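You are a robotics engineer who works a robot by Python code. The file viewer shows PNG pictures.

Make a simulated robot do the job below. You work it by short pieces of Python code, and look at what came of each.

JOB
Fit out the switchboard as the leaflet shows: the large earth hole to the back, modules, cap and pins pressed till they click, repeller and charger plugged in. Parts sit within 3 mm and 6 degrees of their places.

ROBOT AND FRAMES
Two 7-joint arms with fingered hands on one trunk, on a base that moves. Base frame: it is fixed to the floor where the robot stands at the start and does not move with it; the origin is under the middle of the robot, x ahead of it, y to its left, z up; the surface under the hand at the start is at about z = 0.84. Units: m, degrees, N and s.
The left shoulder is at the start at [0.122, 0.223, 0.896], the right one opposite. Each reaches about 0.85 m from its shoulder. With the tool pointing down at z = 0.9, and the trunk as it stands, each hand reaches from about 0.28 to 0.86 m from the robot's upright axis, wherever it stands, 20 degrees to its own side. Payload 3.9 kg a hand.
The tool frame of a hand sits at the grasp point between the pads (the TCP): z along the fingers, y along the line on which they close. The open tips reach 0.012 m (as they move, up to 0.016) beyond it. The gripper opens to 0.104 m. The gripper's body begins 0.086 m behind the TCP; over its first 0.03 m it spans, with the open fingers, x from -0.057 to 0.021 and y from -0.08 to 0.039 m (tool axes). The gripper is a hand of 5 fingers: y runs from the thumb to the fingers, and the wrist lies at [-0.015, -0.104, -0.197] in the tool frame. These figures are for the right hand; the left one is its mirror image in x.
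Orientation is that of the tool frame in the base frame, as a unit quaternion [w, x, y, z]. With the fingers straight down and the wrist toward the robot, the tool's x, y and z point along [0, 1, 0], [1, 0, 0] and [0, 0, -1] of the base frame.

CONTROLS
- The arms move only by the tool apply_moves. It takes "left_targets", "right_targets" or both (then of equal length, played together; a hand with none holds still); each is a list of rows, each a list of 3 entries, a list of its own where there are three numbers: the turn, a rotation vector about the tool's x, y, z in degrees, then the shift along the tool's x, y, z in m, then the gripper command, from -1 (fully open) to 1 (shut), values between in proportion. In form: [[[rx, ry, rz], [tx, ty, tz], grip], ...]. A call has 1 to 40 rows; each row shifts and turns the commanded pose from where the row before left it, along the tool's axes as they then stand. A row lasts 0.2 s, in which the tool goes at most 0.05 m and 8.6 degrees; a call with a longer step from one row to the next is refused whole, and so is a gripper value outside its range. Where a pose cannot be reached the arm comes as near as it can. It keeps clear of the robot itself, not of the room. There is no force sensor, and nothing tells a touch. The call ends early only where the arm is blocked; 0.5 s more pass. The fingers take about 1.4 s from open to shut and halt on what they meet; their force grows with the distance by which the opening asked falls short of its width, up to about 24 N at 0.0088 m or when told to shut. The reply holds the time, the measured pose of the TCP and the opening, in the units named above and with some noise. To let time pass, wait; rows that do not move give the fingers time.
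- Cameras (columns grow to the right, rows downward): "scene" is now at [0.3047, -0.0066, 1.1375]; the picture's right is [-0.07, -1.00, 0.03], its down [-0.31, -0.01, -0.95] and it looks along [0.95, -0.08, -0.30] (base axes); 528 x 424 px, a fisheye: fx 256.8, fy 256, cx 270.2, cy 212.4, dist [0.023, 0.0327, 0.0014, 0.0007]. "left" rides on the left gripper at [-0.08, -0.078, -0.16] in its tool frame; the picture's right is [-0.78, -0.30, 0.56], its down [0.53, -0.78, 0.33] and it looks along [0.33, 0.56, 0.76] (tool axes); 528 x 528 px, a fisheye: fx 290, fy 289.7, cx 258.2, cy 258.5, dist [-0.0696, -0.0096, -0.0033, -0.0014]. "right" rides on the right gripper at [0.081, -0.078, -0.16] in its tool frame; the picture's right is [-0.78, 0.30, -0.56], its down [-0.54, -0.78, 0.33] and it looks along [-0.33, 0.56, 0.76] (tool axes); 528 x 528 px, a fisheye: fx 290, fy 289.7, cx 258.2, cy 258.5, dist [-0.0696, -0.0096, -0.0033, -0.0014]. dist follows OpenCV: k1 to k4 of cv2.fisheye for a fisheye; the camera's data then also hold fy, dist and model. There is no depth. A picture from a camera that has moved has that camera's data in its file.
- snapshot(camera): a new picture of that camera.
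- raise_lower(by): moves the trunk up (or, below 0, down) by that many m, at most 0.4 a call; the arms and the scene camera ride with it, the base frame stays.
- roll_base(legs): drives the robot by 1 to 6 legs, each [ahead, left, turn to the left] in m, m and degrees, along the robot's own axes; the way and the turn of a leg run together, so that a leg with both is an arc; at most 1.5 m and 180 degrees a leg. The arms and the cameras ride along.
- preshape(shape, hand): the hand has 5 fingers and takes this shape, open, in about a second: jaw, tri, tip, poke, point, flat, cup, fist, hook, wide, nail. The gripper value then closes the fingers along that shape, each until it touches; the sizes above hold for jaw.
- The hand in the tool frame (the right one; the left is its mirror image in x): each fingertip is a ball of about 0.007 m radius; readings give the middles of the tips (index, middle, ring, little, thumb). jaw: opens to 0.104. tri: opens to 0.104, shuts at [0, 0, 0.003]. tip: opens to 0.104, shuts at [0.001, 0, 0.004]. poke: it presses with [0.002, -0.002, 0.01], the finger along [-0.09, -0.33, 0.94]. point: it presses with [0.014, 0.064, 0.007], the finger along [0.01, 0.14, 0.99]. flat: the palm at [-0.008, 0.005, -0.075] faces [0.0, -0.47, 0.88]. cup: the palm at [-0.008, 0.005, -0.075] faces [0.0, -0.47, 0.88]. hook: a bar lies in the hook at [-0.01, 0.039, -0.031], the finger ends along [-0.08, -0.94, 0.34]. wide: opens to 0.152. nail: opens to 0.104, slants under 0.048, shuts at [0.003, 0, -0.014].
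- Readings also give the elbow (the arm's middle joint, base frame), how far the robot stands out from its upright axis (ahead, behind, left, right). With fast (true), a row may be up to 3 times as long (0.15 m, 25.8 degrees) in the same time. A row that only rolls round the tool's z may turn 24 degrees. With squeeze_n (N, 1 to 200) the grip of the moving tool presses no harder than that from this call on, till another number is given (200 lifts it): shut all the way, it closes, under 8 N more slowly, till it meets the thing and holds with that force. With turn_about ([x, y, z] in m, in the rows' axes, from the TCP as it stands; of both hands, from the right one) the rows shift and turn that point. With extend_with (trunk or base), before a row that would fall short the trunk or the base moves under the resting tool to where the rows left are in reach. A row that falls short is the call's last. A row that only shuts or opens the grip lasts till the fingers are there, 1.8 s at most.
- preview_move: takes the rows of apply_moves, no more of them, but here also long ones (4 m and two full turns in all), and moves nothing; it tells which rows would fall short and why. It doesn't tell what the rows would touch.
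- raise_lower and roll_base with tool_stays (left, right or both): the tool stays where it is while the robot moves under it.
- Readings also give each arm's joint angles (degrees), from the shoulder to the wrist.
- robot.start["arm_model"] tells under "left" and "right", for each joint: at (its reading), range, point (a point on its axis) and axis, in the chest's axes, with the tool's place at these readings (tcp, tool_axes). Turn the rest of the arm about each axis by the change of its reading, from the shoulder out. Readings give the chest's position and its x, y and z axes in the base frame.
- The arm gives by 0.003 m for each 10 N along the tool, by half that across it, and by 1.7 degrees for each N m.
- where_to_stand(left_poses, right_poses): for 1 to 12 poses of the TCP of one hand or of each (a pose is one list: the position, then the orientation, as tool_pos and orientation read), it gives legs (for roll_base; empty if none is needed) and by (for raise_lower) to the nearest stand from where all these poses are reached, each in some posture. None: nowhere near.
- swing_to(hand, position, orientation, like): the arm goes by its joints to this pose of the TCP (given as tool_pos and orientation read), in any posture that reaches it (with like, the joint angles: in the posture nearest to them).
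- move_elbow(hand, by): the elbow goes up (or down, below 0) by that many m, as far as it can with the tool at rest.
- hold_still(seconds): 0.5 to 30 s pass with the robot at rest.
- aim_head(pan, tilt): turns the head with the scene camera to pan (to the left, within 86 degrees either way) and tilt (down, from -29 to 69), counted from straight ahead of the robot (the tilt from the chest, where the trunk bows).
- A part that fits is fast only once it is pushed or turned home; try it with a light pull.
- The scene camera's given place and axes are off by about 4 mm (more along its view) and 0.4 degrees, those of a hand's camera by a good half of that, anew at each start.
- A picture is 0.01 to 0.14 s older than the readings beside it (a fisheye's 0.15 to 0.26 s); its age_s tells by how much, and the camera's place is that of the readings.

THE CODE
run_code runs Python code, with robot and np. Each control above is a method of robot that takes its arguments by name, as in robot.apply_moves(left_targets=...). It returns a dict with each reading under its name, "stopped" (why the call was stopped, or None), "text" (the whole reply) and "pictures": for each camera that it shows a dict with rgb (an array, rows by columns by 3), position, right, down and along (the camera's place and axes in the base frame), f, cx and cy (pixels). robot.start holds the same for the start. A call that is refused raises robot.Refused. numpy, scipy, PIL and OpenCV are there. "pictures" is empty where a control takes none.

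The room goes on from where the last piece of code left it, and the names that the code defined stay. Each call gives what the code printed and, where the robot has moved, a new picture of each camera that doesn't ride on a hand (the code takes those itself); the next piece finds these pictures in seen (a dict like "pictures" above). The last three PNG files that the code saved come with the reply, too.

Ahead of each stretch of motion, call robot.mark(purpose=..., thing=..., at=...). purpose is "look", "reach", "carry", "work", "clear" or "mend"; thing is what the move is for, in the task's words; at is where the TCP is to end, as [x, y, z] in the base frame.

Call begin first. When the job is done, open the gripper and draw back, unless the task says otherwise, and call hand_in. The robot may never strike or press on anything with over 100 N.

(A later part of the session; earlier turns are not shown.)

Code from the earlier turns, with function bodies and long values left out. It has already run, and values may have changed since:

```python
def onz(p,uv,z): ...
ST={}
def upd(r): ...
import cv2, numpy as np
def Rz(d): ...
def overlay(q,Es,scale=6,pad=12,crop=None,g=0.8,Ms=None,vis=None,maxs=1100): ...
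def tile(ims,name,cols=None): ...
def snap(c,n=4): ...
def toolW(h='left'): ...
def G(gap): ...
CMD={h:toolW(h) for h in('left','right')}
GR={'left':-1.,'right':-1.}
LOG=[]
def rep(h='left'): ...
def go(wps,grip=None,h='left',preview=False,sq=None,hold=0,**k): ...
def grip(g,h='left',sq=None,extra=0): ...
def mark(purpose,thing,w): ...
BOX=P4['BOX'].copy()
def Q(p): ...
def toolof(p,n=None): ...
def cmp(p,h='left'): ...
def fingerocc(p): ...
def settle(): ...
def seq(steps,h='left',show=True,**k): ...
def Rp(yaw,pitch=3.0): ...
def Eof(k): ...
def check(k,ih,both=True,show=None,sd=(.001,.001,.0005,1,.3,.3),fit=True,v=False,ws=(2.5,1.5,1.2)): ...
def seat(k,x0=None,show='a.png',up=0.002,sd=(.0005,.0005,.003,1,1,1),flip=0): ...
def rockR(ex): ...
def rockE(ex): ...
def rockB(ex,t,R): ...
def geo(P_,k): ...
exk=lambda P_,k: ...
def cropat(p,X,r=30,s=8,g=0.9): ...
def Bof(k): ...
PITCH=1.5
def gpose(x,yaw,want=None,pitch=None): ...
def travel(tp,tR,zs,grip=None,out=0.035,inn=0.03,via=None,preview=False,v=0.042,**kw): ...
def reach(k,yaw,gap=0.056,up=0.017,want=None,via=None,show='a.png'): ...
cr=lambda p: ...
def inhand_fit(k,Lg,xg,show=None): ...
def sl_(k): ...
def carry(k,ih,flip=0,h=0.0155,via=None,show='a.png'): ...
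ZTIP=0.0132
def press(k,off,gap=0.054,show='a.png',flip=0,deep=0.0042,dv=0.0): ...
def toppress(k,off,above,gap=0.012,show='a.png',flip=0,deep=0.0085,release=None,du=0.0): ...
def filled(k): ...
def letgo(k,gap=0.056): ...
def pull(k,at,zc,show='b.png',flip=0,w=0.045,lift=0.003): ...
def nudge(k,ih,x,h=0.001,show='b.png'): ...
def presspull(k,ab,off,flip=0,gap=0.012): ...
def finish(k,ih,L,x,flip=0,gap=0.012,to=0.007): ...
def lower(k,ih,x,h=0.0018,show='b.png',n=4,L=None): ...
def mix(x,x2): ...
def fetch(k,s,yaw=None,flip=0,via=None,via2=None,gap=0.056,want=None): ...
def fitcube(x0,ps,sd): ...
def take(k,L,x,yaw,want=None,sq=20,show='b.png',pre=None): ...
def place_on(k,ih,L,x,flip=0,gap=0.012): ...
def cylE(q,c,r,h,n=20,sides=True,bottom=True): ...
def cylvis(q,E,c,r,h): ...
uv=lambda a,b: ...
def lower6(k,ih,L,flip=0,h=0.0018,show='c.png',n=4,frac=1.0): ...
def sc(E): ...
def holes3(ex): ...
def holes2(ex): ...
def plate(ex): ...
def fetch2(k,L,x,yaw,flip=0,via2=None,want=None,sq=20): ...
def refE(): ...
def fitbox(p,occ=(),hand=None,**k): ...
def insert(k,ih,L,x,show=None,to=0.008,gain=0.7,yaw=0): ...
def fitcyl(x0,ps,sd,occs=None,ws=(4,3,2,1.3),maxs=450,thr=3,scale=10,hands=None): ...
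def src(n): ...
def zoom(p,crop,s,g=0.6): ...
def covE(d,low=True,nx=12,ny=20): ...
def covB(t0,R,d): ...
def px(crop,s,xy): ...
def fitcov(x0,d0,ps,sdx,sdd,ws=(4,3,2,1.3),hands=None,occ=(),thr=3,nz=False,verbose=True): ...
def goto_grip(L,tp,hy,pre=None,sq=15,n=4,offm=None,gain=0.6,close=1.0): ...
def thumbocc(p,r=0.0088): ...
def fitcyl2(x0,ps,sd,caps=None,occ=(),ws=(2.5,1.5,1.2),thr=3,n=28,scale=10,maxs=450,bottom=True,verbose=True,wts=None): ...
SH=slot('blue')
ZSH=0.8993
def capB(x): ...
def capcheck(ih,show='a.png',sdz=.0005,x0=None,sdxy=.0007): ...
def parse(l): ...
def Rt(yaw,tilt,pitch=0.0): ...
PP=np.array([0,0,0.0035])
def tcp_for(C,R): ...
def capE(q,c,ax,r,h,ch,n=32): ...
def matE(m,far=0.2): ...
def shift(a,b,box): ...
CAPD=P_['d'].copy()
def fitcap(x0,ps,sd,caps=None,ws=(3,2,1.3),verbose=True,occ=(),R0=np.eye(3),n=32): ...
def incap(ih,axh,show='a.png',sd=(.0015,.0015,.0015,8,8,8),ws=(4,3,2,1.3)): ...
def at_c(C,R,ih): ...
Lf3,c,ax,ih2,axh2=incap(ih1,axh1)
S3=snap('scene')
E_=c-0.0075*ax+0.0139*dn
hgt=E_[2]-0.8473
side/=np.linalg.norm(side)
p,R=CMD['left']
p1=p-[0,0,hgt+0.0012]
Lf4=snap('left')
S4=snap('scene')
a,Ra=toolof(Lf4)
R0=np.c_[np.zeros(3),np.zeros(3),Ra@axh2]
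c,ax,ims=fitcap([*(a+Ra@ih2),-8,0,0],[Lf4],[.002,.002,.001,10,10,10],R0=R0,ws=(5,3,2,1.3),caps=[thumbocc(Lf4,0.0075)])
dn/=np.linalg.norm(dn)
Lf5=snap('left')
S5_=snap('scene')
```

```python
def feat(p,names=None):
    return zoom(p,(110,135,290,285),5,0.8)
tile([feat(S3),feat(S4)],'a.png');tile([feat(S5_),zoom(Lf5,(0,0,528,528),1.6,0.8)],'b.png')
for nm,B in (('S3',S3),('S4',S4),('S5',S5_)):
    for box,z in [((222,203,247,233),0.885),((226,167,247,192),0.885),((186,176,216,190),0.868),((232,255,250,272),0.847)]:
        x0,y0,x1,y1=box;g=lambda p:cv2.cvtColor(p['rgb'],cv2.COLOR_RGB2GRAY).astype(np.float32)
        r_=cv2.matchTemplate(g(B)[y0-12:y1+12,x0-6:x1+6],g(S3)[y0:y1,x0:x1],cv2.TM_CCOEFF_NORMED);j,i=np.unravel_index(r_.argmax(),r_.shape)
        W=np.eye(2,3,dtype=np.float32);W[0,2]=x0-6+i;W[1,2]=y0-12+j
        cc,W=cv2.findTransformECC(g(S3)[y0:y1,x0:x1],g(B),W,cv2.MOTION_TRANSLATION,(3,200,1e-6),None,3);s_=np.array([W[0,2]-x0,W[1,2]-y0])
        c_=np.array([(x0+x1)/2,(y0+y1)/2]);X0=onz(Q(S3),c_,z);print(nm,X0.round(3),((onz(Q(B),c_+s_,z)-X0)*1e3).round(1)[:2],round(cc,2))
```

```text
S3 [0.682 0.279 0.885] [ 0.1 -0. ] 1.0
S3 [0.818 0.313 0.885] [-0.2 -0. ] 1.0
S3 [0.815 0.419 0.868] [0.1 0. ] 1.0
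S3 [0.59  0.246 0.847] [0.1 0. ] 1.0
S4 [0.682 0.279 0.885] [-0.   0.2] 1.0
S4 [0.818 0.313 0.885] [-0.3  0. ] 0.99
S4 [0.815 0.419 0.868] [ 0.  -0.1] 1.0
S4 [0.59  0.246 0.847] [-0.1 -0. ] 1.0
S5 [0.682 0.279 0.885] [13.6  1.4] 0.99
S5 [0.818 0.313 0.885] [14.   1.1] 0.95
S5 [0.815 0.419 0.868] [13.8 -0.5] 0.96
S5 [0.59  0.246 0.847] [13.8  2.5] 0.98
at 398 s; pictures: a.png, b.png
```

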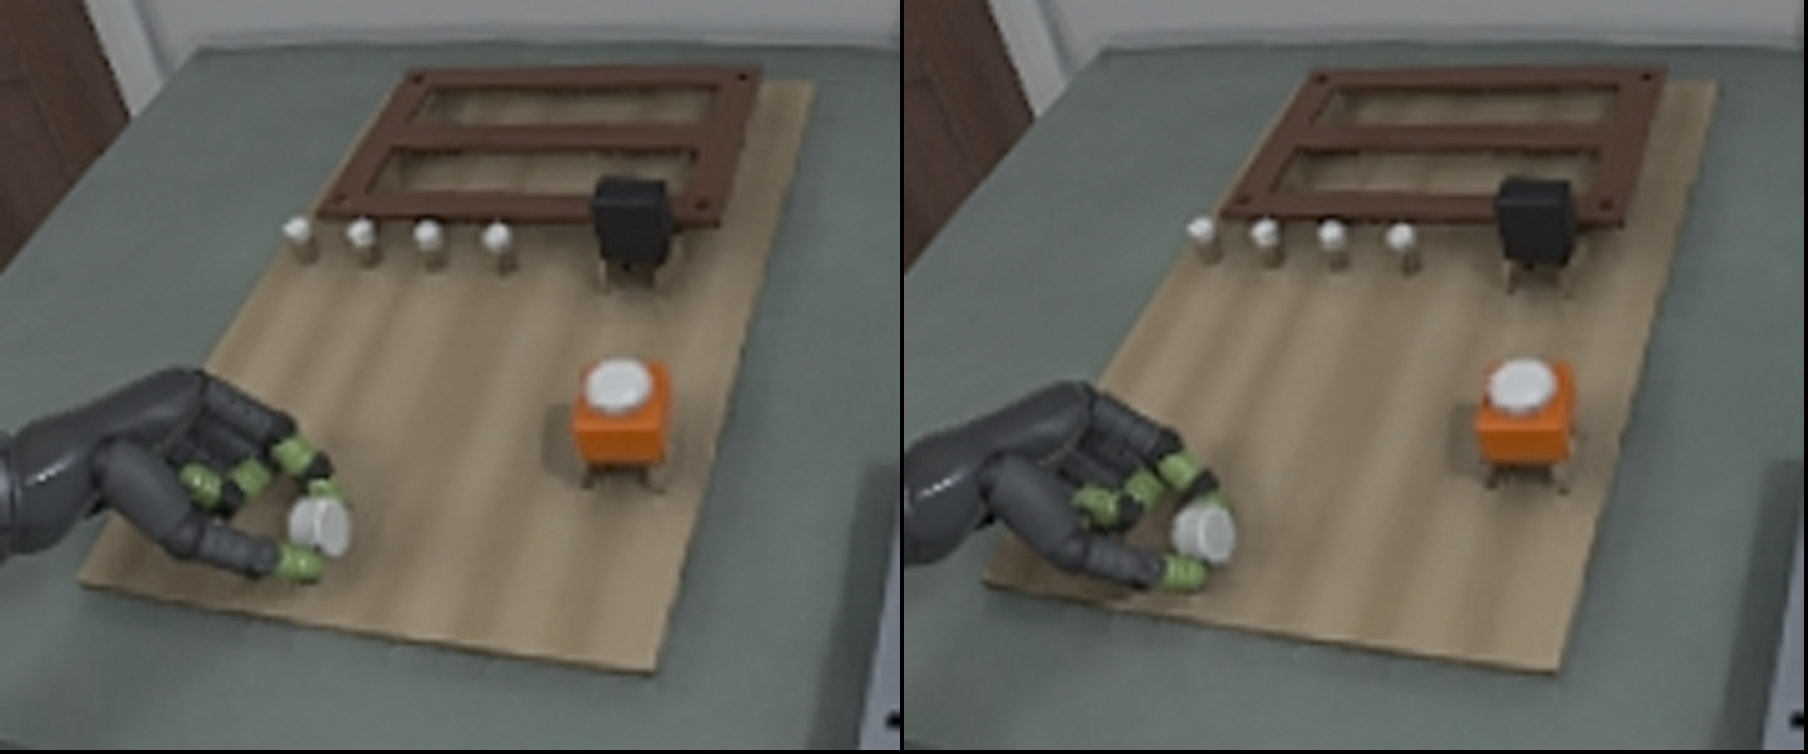

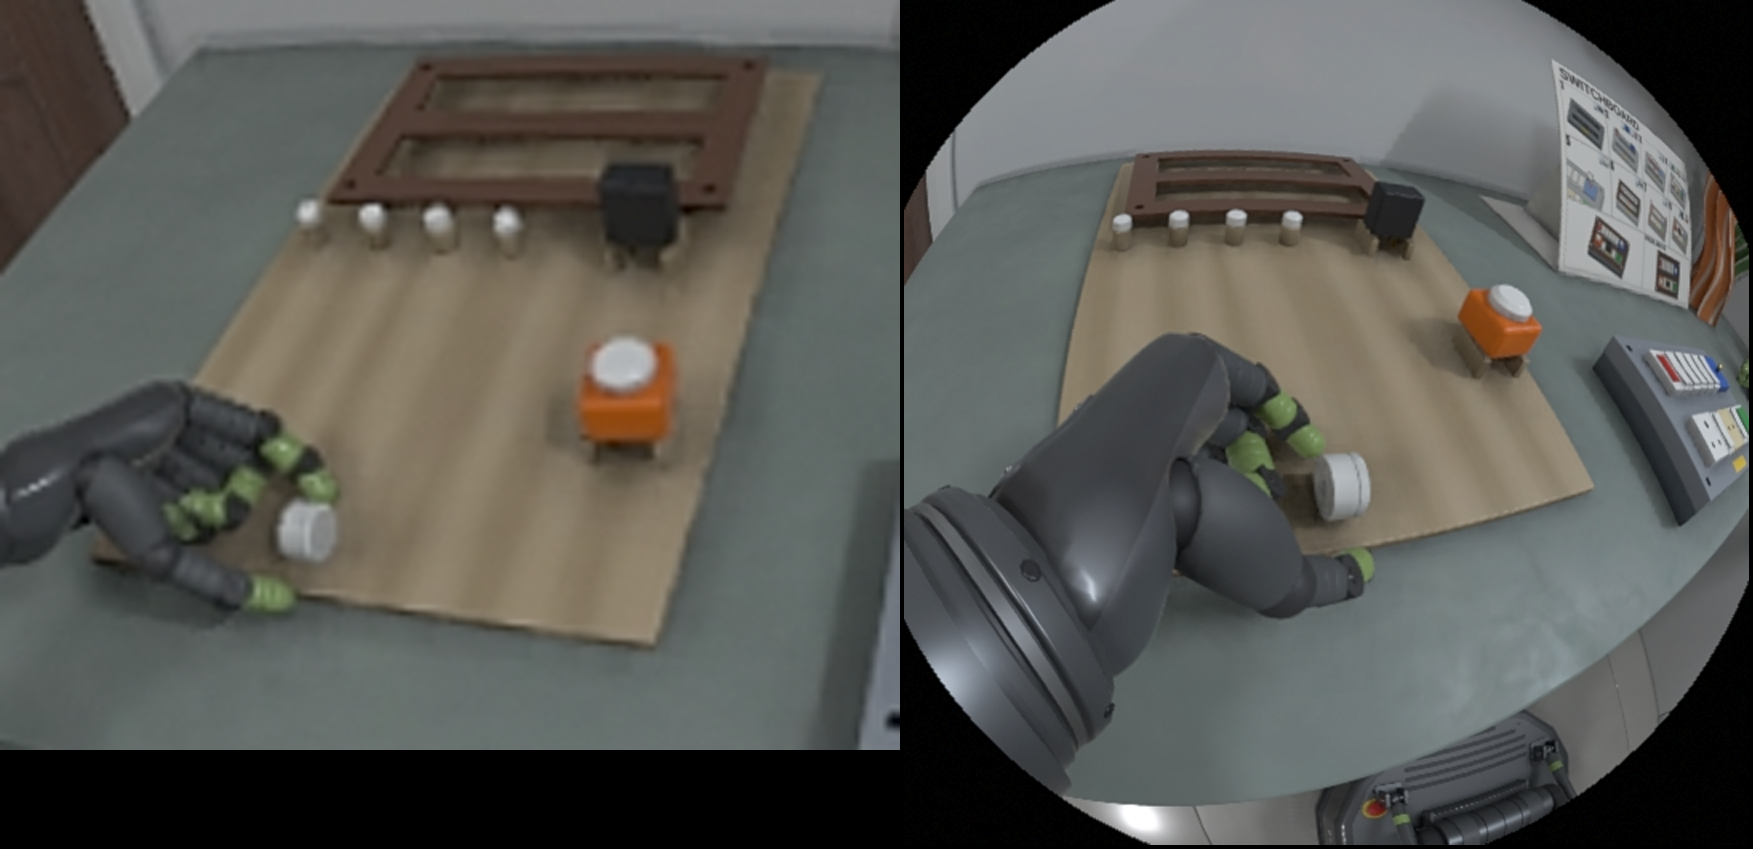

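```python
c0=onz(Q(Lf5),np.array([200+372/5,230+368/5]),0.8612);print(c0)
best=None
for yw in (-20,-10,0,10,20):
    R0=np.c_[np.zeros(3),np.zeros(3),Rz(yw)@np.array([0,-1.,0])]
    c,ax,ims=fitcap([*c0,0,0,0],[Lf5],[.002,.002,.0007,.01,.01,15],R0=R0,ws=(4,3,2,1.3))
c,ax,ims=fitcap([*c,0,0,0],[Lf5],[.002,.002,.0007,.01,.01,15],R0=np.c_[np.zeros(3),np.zeros(3),Rz(-8)@np.array([0,-1.,0])],ws=(3,2,1.3))
tile(ims+[overlay(Q(S5_),capE(Q(S5_),c,ax,*CAPD)[0],scale=16,maxs=560,pad=10)],'a.png')
```

```text
[0.6112 0.4152 0.8612]
n/med: [(42, 0.75)]
  cap [610.84 415.9  861.09] sd [0.42 0.31 0.64] axis [-0.383 -0.924  0.   ] [0.  0.  0.9]
n/med: [(56, 0.25)]
  cap [611.09 416.74 861.58] sd [0.32 0.24 0.58] axis [-0.019 -1.    -0.   ] [0.  0.  0.7]
n/med: [(56, 0.26)]
  cap [611.11 416.73 861.54] sd [0.32 0.24 0.58] axis [-0.016 -1.    -0.   ] [0.  0.  0.7]
n/med: [(55, 0.25)]
  cap [611.11 416.74 861.53] sd [0.33 0.24 0.58] axis [-0.014 -1.    -0.   ] [0.  0.  0.7]
n/med: [(47, 0.32)]
  cap [611.35 416.47 861.42] sd [0.37 0.27 0.6 ] axis [ 0.035 -0.999 -0.   ] [0.  0.  0.9]
n/med: [(56, 0.24)]
  cap [610.98 416.83 861.86] sd [0.32 0.24 0.58] axis [-0.021 -1.    -0.   ] [0.  0.  0.7]
at 398 s; pictures: a.png
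```

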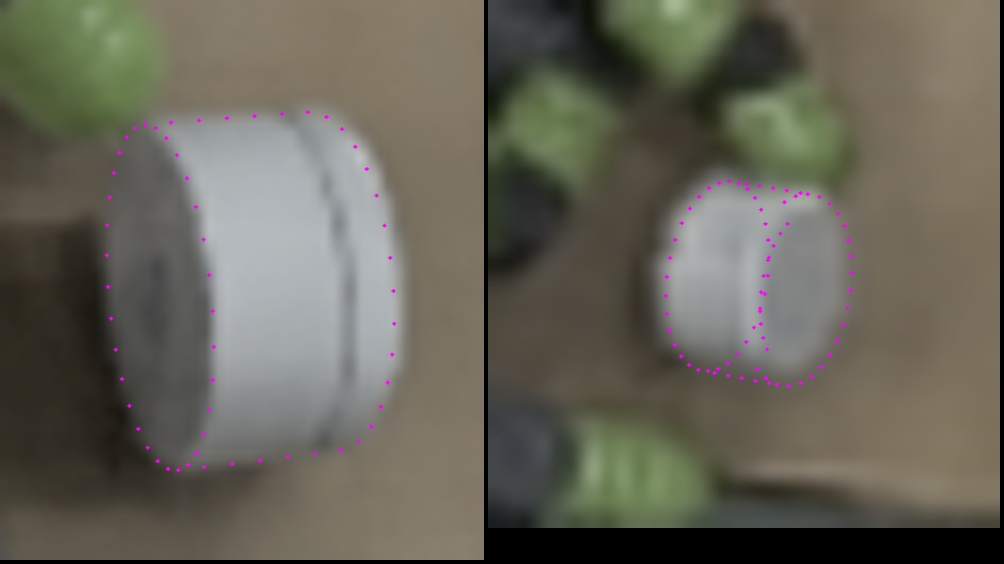

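```python
C1=np.array([0.6111,0.4172,0.8618]);YF=0
p,R=CMD['left']
wps=[(p+[0.001,-0.001,0.007],R)]+[(tcp_for(C1+[du,0,dz],Rt(YF,th)),Rt(YF,th)) for th,dz,du in [(30,0.005,0),(10,0.006,0),(-10,0.006,0),(-30,0.004,-0.001),(-49,-0.0004,-0.0015)]]
t=go(wps,preview=True,rnd=0.0);print(t[:300]);assert t.startswith('every row')
mark('mend','cap',wps[-1][0])
go(wps,rnd=0.0);settle()
Lf6=snap('left');cmp(Lf6)
c,ax,ims=fitcap([0.6111,0.4168,0.8615,0,0,0],[Lf6],[.002,.0005,.001,.01,.01,5],R0=np.c_[np.zeros(3),np.zeros(3),Rz(-1)@np.array([0,-1.,0])],ws=(4,3,2,1.3))
a,Ra=toolof(Lf6);print('cap centre minus pinch point mm',((c-(a+Ra@PP))*1e3).round(2));print(ST['left_joint angles'])
tile(ims+[zoom(Lf6,(200,230,340,380),5,0.8)],'a.png')
```

```text
every row is in reach
left fingertips at the last pose, as now bent (base frame): [[0.729, 0.232, 0.861], [0.687, 0.209, 0.9], [0.685, 0.215, 0.918], [0.685, 0.217, 0.931], [0.671, 0.247, 0.861]]
t 402.0 left at [0.6106 0.4136 0.8643] yaw -0.1 | off cmd mm [ 1.  -0.9  0.6] deg [ 0.3  -0.38 -0.05] gap 0.0441
  cam-derived tool [0.6107 0.4153 0.8638] off cmd mm [1.11 0.71 0.09] deg [ 0.13 -0.25 -0.01]
n/med: [(30, 0.2)]
  cap [610.22 416.96 861.75] sd [0.26 0.46 0.18] axis [-0.087 -0.996 -0.   ] [0.  0.  2.3]
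cap centre minus pinch point mm [-0.49 -0.95  0.25]
[114.2, 57.9, -127.6, 138.7, 37.4, -111.5, 72.7]
at 402 s; pictures: scene, a.png
```

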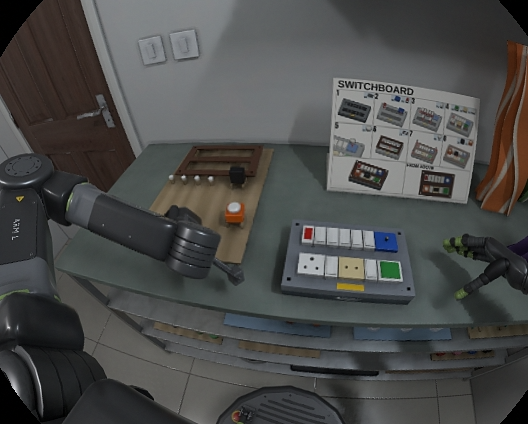

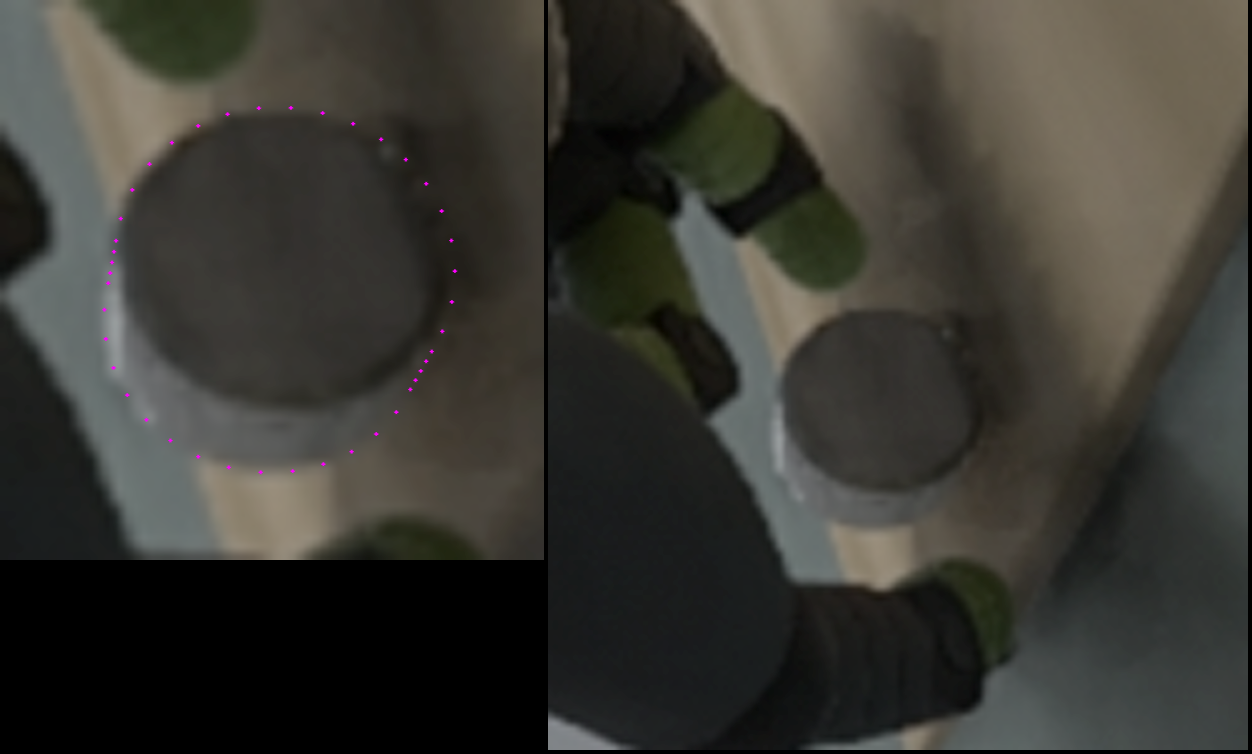

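```python
ih3=Ra.T@(c-a);axh3=Ra.T@np.array([-0.03,-1,0]);print(ih3*1e3,axh3)
grip(1.0,sq=5)
wps=[(at_c(c+[0,0,dz],Rt(YF,th),ih3),Rt(YF,th)) for th,dz in [(-47,0.006),(-28,0.008),(-10,0.008),(8,0.005)]]
t=go(wps,preview=True,rnd=0.0);assert t.startswith('every row'),t
mark('mend','cap',wps[-1][0]);go(wps,rnd=0.0);settle()
Lf7,c,ax,ih4,axh4=incap(ih3,axh3)
dn=np.array([0,0,-1.]);dn=dn-ax*(dn@ax);dn/=np.linalg.norm(dn);E_=c-0.0075*ax+0.0139*dn;print('rim above mat',(E_[2]-0.8473)*1e3,'tcp',toolof(Lf7)[0])
```

```text
[-0.4294 -0.4923  2.6123] [-0.6542 -0.0298 -0.7563]
t 404.9 left at [0.6085 0.4152 0.8633] yaw 0.0 | off cmd mm [-1.1  0.6 -0.4] deg [ 0.28 -0.23  0.02] gap 0.0231
t 408.1 left at [0.6113 0.4179 0.8691] yaw -0.1 | off cmd mm [ 0.6  0.1 -0.2] deg [ 0.09 -0.19 -0.13] gap 0.0231
n/med: [(26, 0.17)]
  cap [608.46 419.24 864.4 ] sd [0.54 0.29 1.  ] axis [ 0.016 -0.569  0.822] [3.4 6.  7.2]
  in hand [ 0.34 -1.57  3.36] axis [-0.68   0.02  -0.734] [0.0005, 0.0177, 0.0038] [-0.0002, -0.0198, 0.0032]
rim above mat 3.0354658068629803 tcp [0.61   0.4194 0.8678]
at 409 s; pictures: scene, a.png
```

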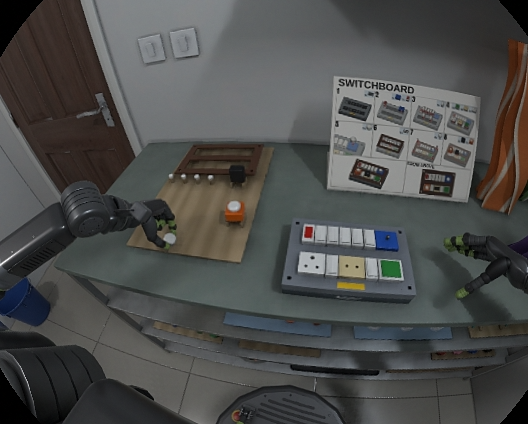

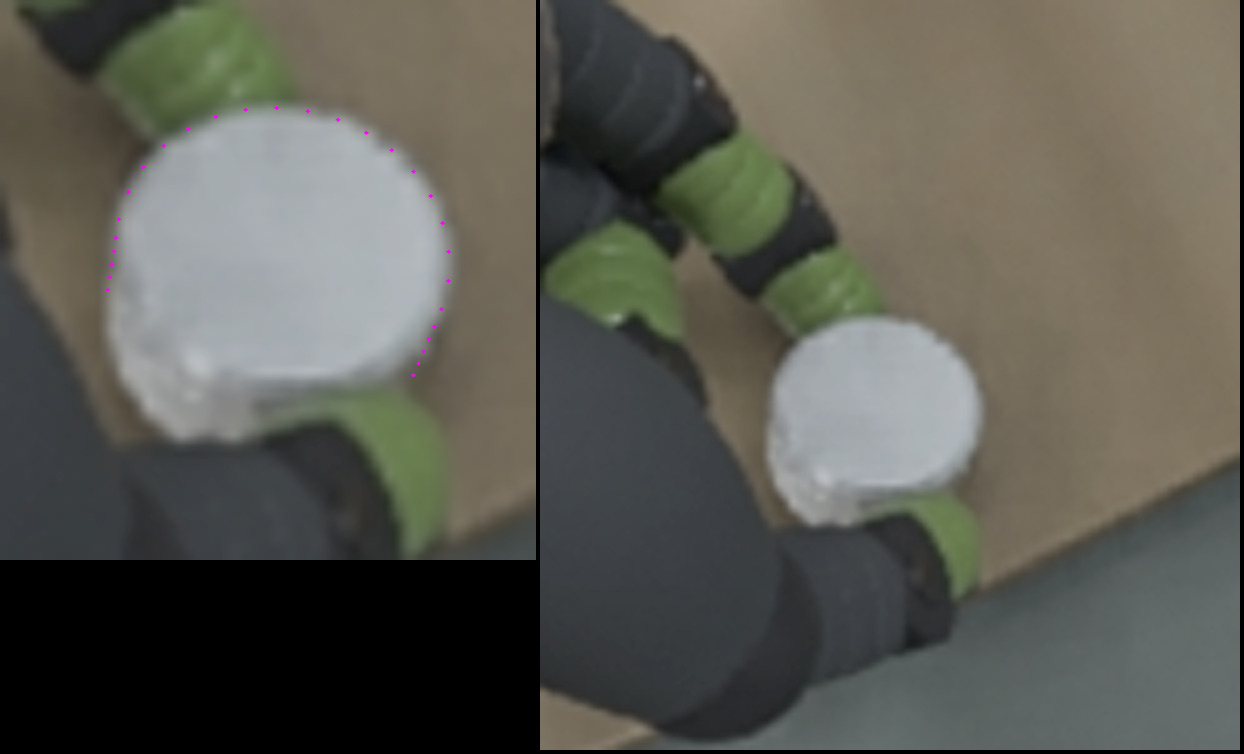

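```python
upd(robot.hold_still(seconds=1.0));Lf8=snap('left')
def creep(A,B,box=(243,288,300,330)):
    x0,y0,x1,y1=box;g=lambda p:cv2.cvtColor(p['rgb'],cv2.COLOR_RGB2GRAY).astype(np.float32)
    W=np.eye(2,3,dtype=np.float32);W[0,2]=x0;W[1,2]=y0
    cc,W=cv2.findTransformECC(g(A)[y0:y1,x0:x1],g(B),W,cv2.MOTION_TRANSLATION,(3,200,1e-6),None,3);print('  shift px',(W[:,2]-[x0,y0]).round(2),round(cc,4),'dt',B['st']['time_s']-A['st']['time_s'])
creep(Lf7,Lf8)
tile([zoom(Lf7,(230,275,310,350),10,0.8),zoom(Lf8,(230,275,310,350),10,0.8)],'a.png')
axh4=axh4/np.linalg.norm(axh4)
Rs=Rt(0,42);print(Rs@axh4)
tp=at_c([SH[0],SH[1],ZSH+0.0075+0.010],Rs,ih4);p,R=CMD['left']
print(go([(p+[0,-0.01,0.055],Rs),(tp+[-0.02,0.06,0.015],Rs),(tp,Rs)],preview=True)[:600])
```

```text
shift px [ 0.01 -0.02] 0.9998 dt 1.0
[ 0.0199 -0.0139  0.9997]
every row is in reach
left fingertips at the last pose, as now bent (base frame): [[0.634, -0.226, 0.915], [0.627, -0.176, 0.955], [0.629, -0.159, 0.949], [0.631, -0.147, 0.946], [0.599, -0.215, 0.916]]
at 410 s; pictures: scene, a.png
```

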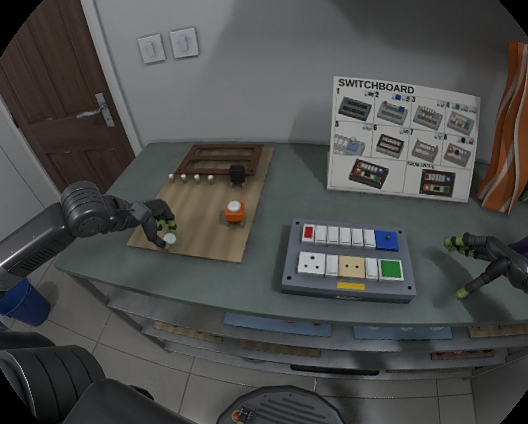

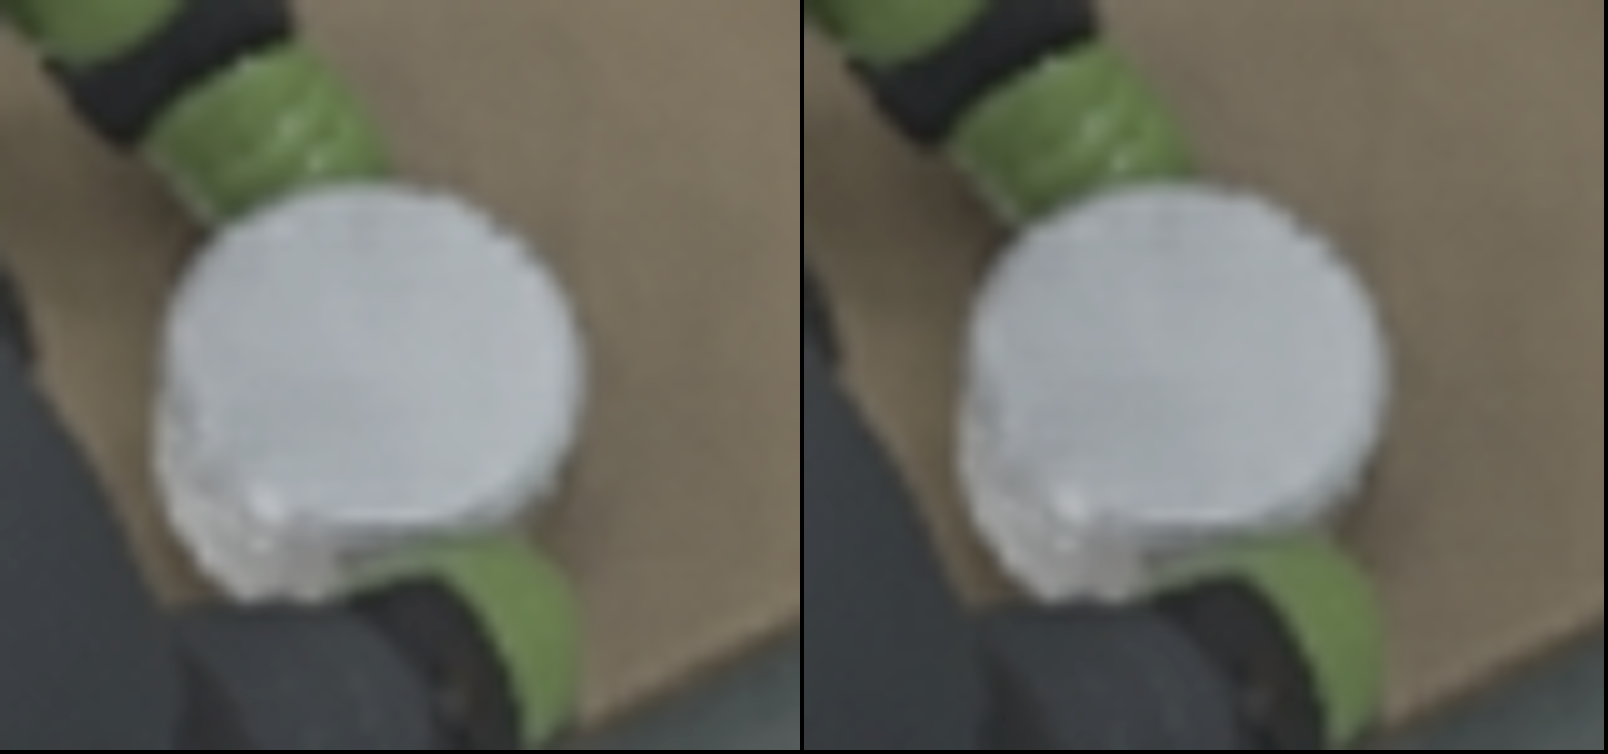

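```python
tp=at_c([SH[0],SH[1],ZSH+0.0075+0.012],Rs,ih4);p,R=CMD['left']
mark('carry','cap',tp-[0,0,0.018])
wps=[(np.array([p[0],p[1]-0.004,0.93]),Rt(0,36)),(np.array([0.625,0.25,0.942]),Rs),(tp+[0,0.012,0.016],Rs),(tp,Rs)]
t=go(wps,preview=True,v=0.033,rnd=0.025);assert t.startswith('every row'),t
go(wps,v=0.033,rnd=0.025);settle()
def capcheck(ih,axh,show='a.png',sd=(.001,.001,.001,4,4,4),c0=None,ax0=None,ws=(3,2,1.3)):
    L=snap('left');Rr=snap('right');a,Ra=toolof(L);c=a+Ra@ih if c0 is None else c0;oc=capB(c+[0,0,0.0075])
    fitbox(L,oc,L,verbose=False);fitbox(Rr,oc,L,verbose=False);cmp(L);a,Ra=toolof(L)
    c=a+Ra@ih if c0 is None else c0;ax=Ra@axh if ax0 is None else ax0
    def say(t,c,ax): b=c-0.0075*ax;print('  %s: hole err mm'%t,np.round((b[:2]-SH[:2])*1e3,2),'above shaft top %.1f'%((b[2]-ZSH)*1e3),'above module %.1f'%((b[2]-BOX[2]-0.01)*1e3),'lean deg',np.degrees(ax[:2]).round(1))
    say('from hand',c,ax)
    c,ax,ims=fitcap([*c,0,0,0],[L,Rr],list(sd),caps=[thumbocc(L),thumbocc(L,0.008)],R0=np.c_[np.zeros(3),np.zeros(3),ax],ws=ws,verbose=False);say('fit',c,ax)
    tile(ims+[cropat(Rr,c-[0,0,0.008],30,8)],show);return L,Rr,c,ax
L,Rr,c,ax=capcheck(ih4,axh4)
```

```text
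t 414.7 left at [ 0.6554 -0.0448  0.9187] yaw -0.1 | off cmd mm [ 0.7  1.1 -2.8] deg [ 0.02 -0.08 -0.14] gap 0.024
  cam-derived tool [ 0.6559 -0.0449  0.9193] off cmd mm [ 1.21  0.9  -2.2 ] deg [ 0.11 -0.09 -0.23]
  from hand: hole err mm [1.07 1.03] above shaft top 9.8 above module 19.8 lean deg [ 1.  -0.9]
  fit: hole err mm [2.08 0.99] above shaft top 8.8 above module 18.8 lean deg [-0.9 -1.3]
at 415 s; pictures: scene, a.png
```

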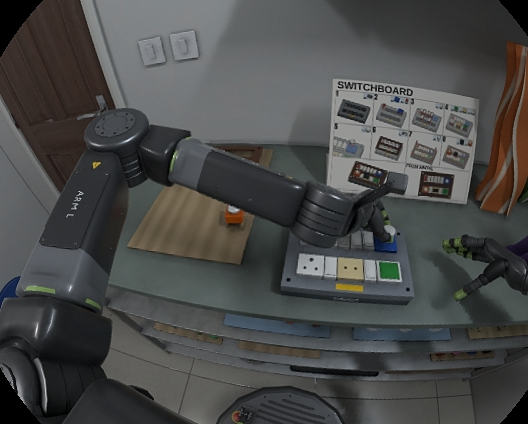

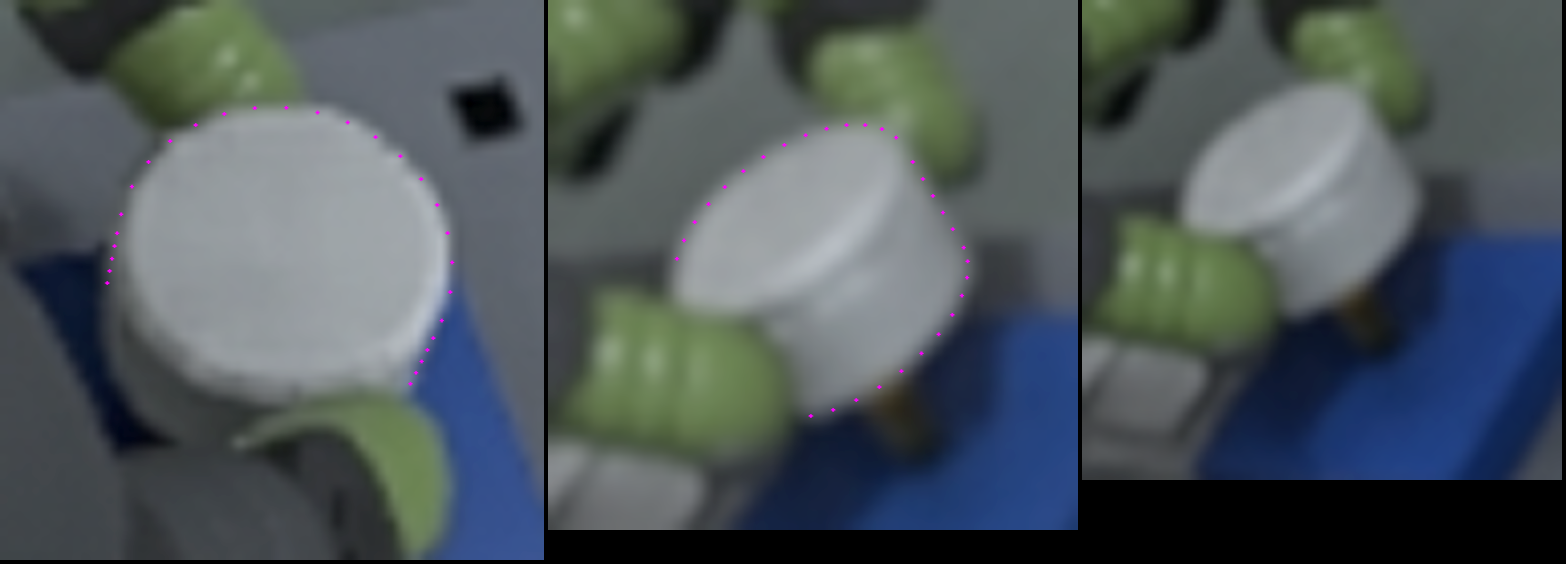

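```python
a,Ra=toolof(L);ih5=Ra.T@(c-a);axh5=Ra.T@ax
p,R=CMD['left'];seq([(p+[-0.00135,-0.00045,-0.0082],None,3)],show=False);settle()
L,Rr,c,ax=capcheck(ih5,axh5,sd=(.0007,.0007,.0007,2,2,2))
```

```text
cam-derived tool [ 0.6543 -0.0451  0.9116] off cmd mm [ 0.92  1.2  -1.69] deg [ 0.06 -0.07 -0.22]
  from hand: hole err mm [0.43 0.84] above shaft top 1.1 above module 11.2 lean deg [-0.9 -1.2]
  fit: hole err mm [0.6  0.54] above shaft top 1.3 above module 11.3 lean deg [-1. -1.]
at 417 s; pictures: scene, a.png
```

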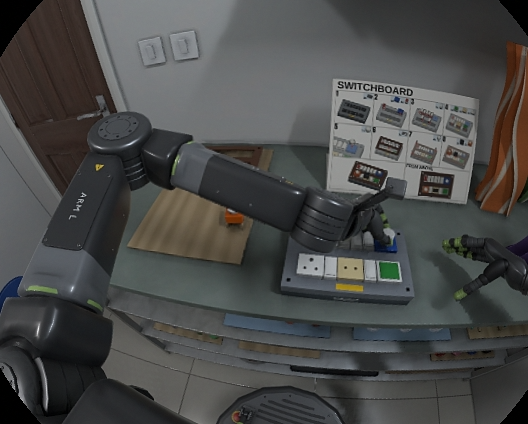

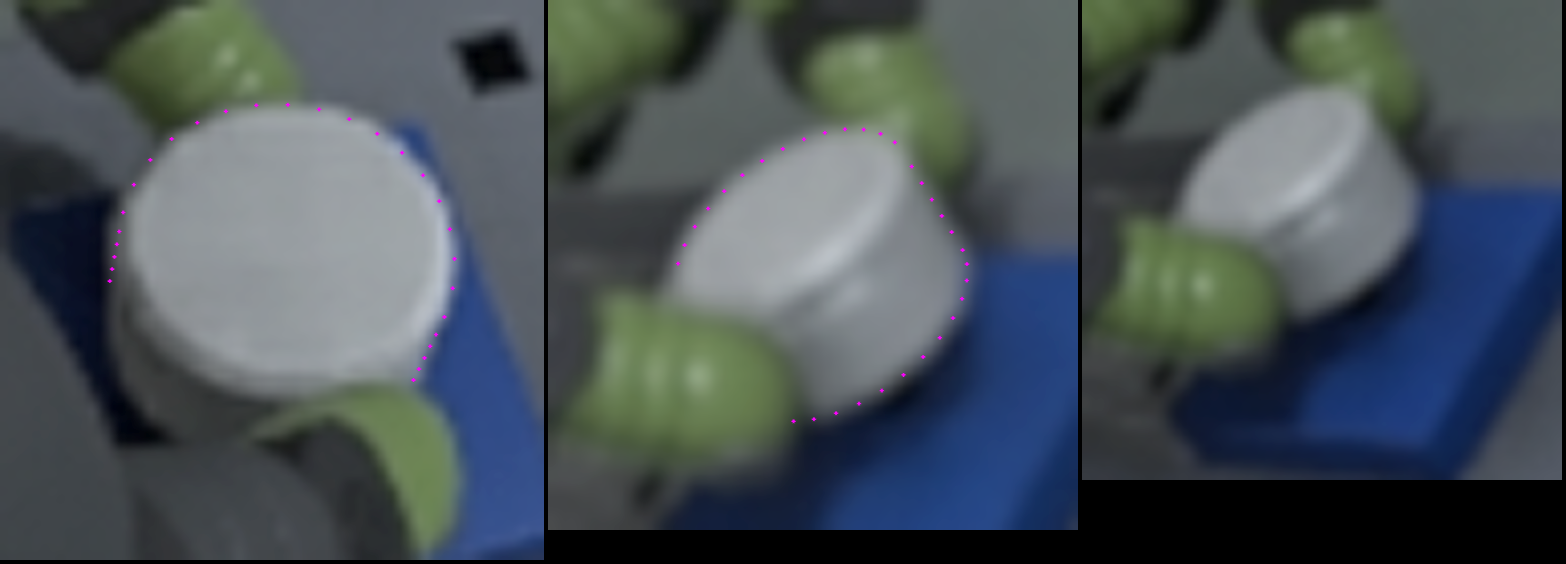

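```python
a,Ra=toolof(L);ih5=0.5*(ih5+Ra.T@(c-a));axh5=Ra.T@ax
p,R=CMD['left'];mark('work','cap',p-[0,0,0.007]);seq([(p+[-0.0004,-0.0005,-0.001],None,1),(p+[-0.0004,-0.0005,-0.0069],None,3)],show=False);settle();rep()
L,Rr,c,ax=capcheck(ih5,axh5,sd=(.001,.001,.002,4,4,4),ws=(4,3,2,1.3))
```

```text
t 418.3 left at [ 0.6533 -0.0465  0.9051] yaw -0.2 | off cmd mm [ 0.3  0.3 -1.3] deg [-0.    0.07 -0.2 ] gap 0.0235
  cam-derived tool [ 0.6535 -0.0458  0.9054] off cmd mm [ 0.56  0.97 -1.  ] deg [ 0.12 -0.02 -0.25]
  from hand: hole err mm [-0.24 -0.05] above shaft top -5.0 above module 5.0 lean deg [-0.9 -1. ]
  fit: hole err mm [-0.25 -0.25] above shaft top -4.8 above module 5.3 lean deg [-0.8 -0.1]
at 418 s; pictures: scene, a.png
```

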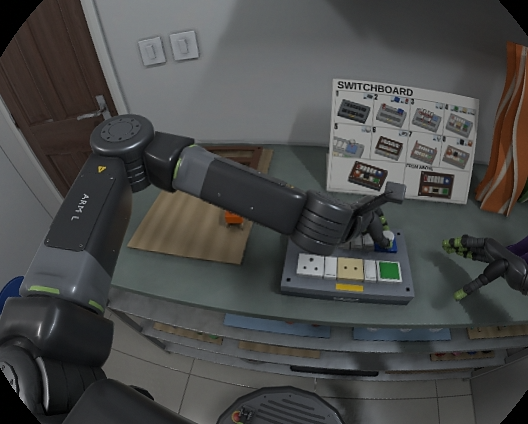

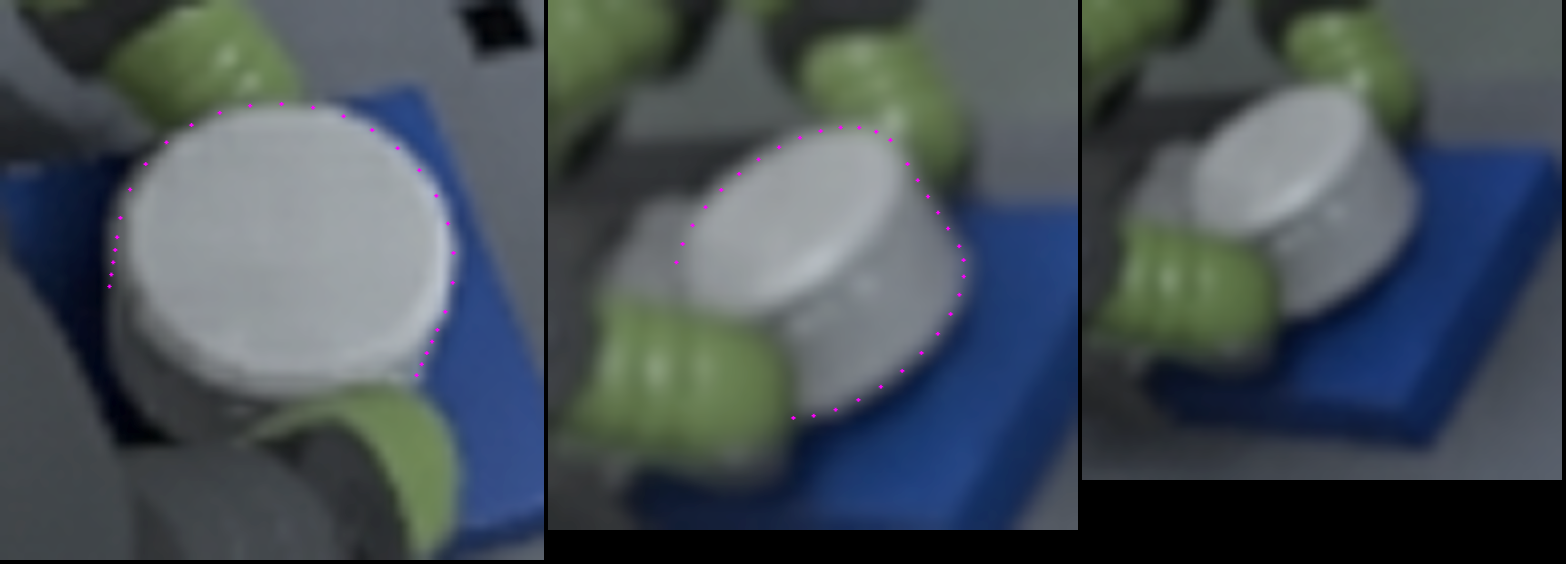

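```python
p,R=CMD['left'];ZC=BOX[2]+0.010+0.015
Rv=Rp(0,PITCH);pc=np.array([SH[0]-0.0012,SH[1]-0.0003,ZC+ZTIP])
mark('work','cap',pc)
seq([(None,G(0.030),1),(None,G(0.036),1),(p+[0,0,0.006],G(0.042),1)],show=False,squeeze_n=200)
go([(p+[0,0.001,0.02],Rt(0,34)),(pc+[0,0,0.016],Rv)],rnd=0.008)
upd(robot.preshape(shape='tri',hand='left'));GR['left']=-1
grip(G(0.002));settle()
def capseat(show='a.png',up=0.002,sdz=0.003):
    L=snap('left');Rr=snap('right');c=np.array([SH[0],SH[1],BOX[2]+0.0175+up]);oc=capB(c+[0,0,0.0075])
    fitbox(L,oc,L,verbose=False);fitbox(Rr,oc,L,verbose=False);cmp(L)
    c,ax,ims=fitcap([*c,0,0,0],[L,Rr],[.0004,.0004,sdz,2,2,.01],caps=[fingerocc(L),fingerocc(L)],ws=(4,3,2,1.3),verbose=False)
    print('  cap off axis mm',np.round((c[:2]-SH[:2])*1e3,2),'above module %.2f'%((c[2]-0.0075-BOX[2]-0.01)*1e3),'lean',np.degrees(ax[:2]).round(1))
    tile(ims+[cropat(Rr,c,30,8)],show);return L,Rr,c
L,Rr,c=capseat(up=0.003)
```

```text
t 422.3 left at [ 0.6513 -0.0476  0.9325] yaw -0.3 | off cmd mm [-0.6  0.6 -1. ] deg [ 0.12 -0.01 -0.28] gap 0.0423
t 428.9 left at [ 0.651  -0.0478  0.9327] yaw -0.3 | off cmd mm [-0.9  0.4 -0.8] deg [ 0.12 -0.01 -0.28] gap 0.0192
  cam-derived tool [ 0.6516 -0.0474  0.9324] off cmd mm [-0.35  0.77 -1.05] deg [ 0.12 -0.17 -0.2 ]
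  cap off axis mm [-0.41 -0.09] above module 2.16 lean [-0.6 -1.3]
at 431 s; pictures: scene, a.png
```

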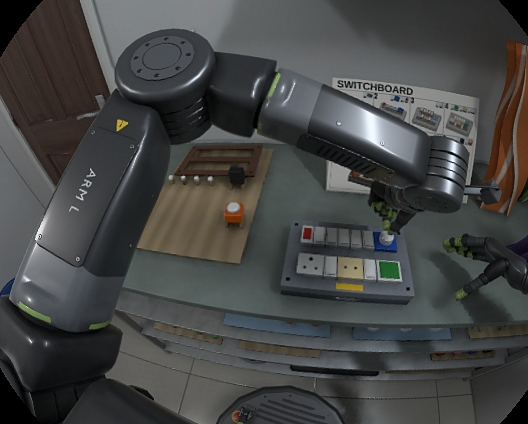

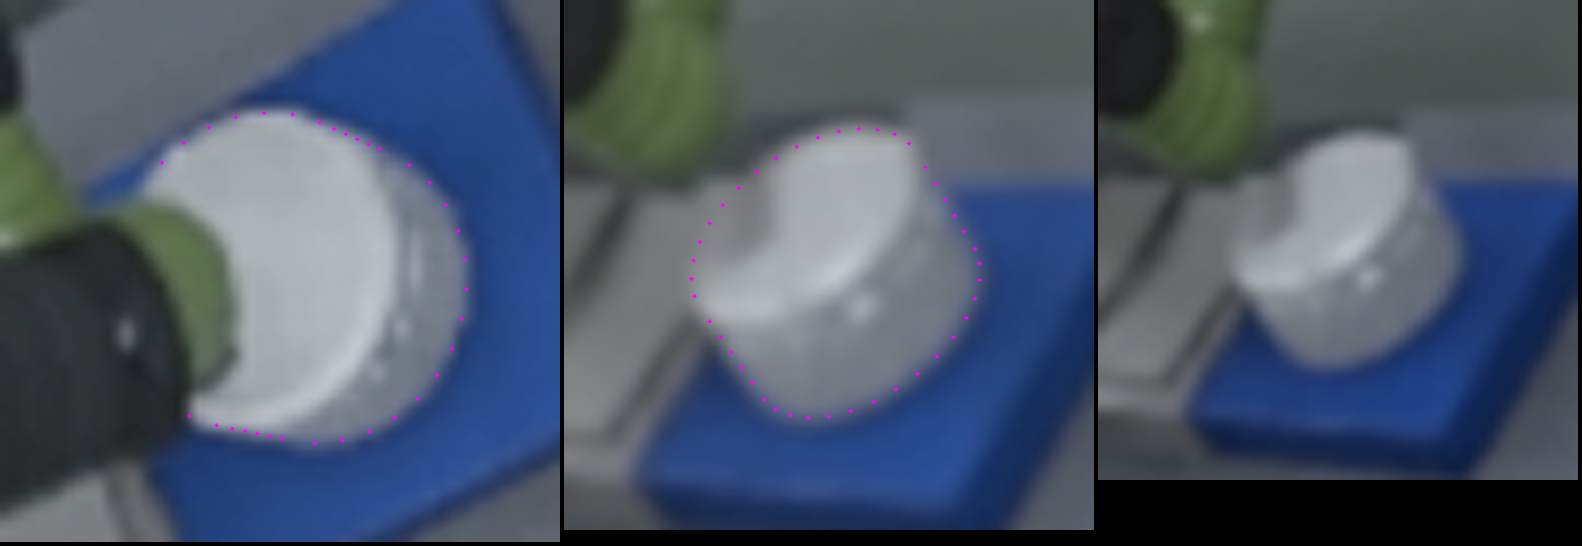

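```python
print(ST['left_finger_gap'],ST['left_fingertips'],GR)
tile([zoom(L,(200,230,340,380),5,0.8),zoom(Rr,(100,180,200,280),7,0.8)],'b.png')
```

```text
0.0164 [[-0.008, 0.0449, 0.0039], [0.0091, 0.0032, 0.0043], [0.0245, -0.0071, -0.0552], [0.0363, -0.0081, -0.0618], [-0.0004, -0.0054, 0.0033]] {'left': 0.9615384615384616, 'right': -1.0}
at 431 s; pictures: b.png
```

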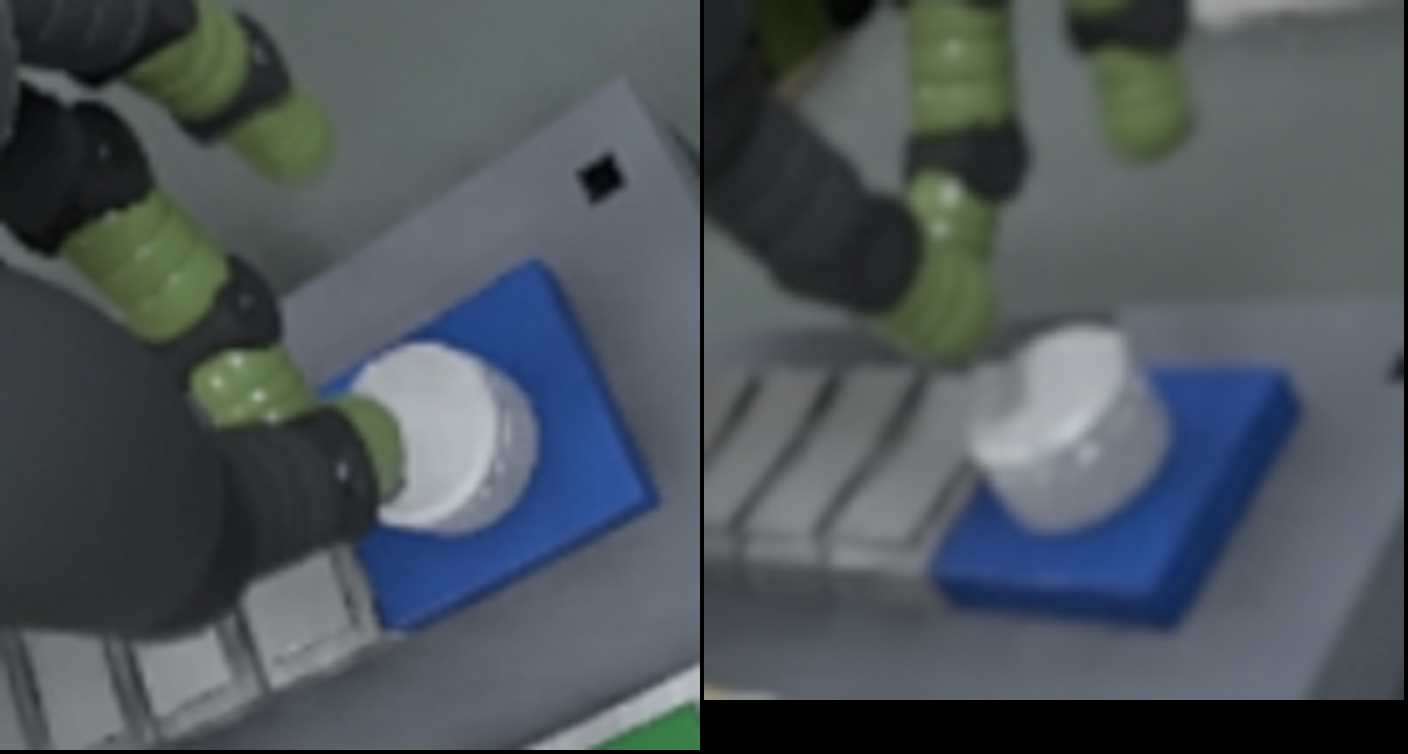

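```python
d=parse(LOG[-1]);print(d['time_s'],d['left_fingertips'])
settle();print(ST['time_s'],ST['left_finger_gap'],ST['left_fingertips'])
```

```text
428.9 [[-0.0088, 0.0503, 0.0058], [0.0085, 0.0046, 0.0046], [0.0248, -0.0075, -0.0563], [0.0363, -0.0081, -0.0618], [-0.0017, -0.0037, 0.0022]]
431.5 0.0008 [[-0.0084, 0.0161, 0.0038], [0.0091, 0.0032, 0.0043], [0.0245, -0.0071, -0.0552], [0.0363, -0.0081, -0.0618], [-0.0016, -0.006, 0.0025]]
at 432 s; pictures: scene
```

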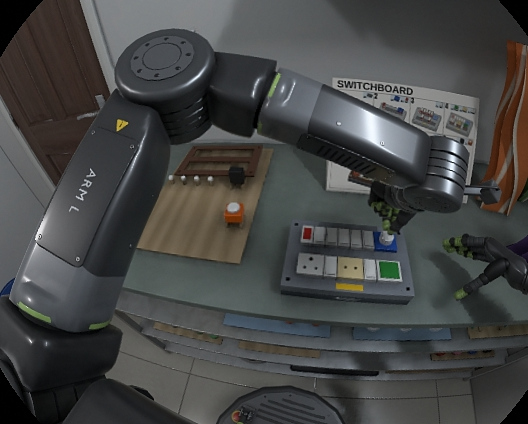

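```python
off=np.array([-0.0004,0.0005,0.0002]);atc=lambda z:np.array([SH[0]-0.0008,SH[1]-0.0002,z])-off
zc=ZC+ZTIP
seq([(atc(zc+0.005),None,3),(atc(zc-0.0085),None,4)],show=False,squeeze_n=200);settle();rep();print(ST['left_fingertips'])
print('press stop minus expected mm %.1f'%((toolW()[0][2]-zc)*1e3))
L,Rr,c=capseat(up=0.0005,sdz=0.002)
```

```text
t 434.0 left at [ 0.6549 -0.0505  0.9151] yaw -0.3 | off cmd mm [ 2.2 -2.   6.3] deg [-0.46 -0.58 -0.27] gap 0.0002
[[-0.0068, -0.0013, 0.0005], [0.0099, -0.0067, -0.0021], [0.0252, -0.004, -0.0662], [0.0373, -0.005, -0.0701], [0.0006, 0.0111, -0.0027]]
press stop minus expected mm -2.4
  cam-derived tool [ 0.6556 -0.05    0.9145] off cmd mm [ 2.9  -1.46  5.73] deg [-0.51 -0.51 -0.19]
  cap off axis mm [-0.06 -0.11] above module 0.73 lean [-0.4  0.2]
at 434 s; pictures: scene, a.png
```

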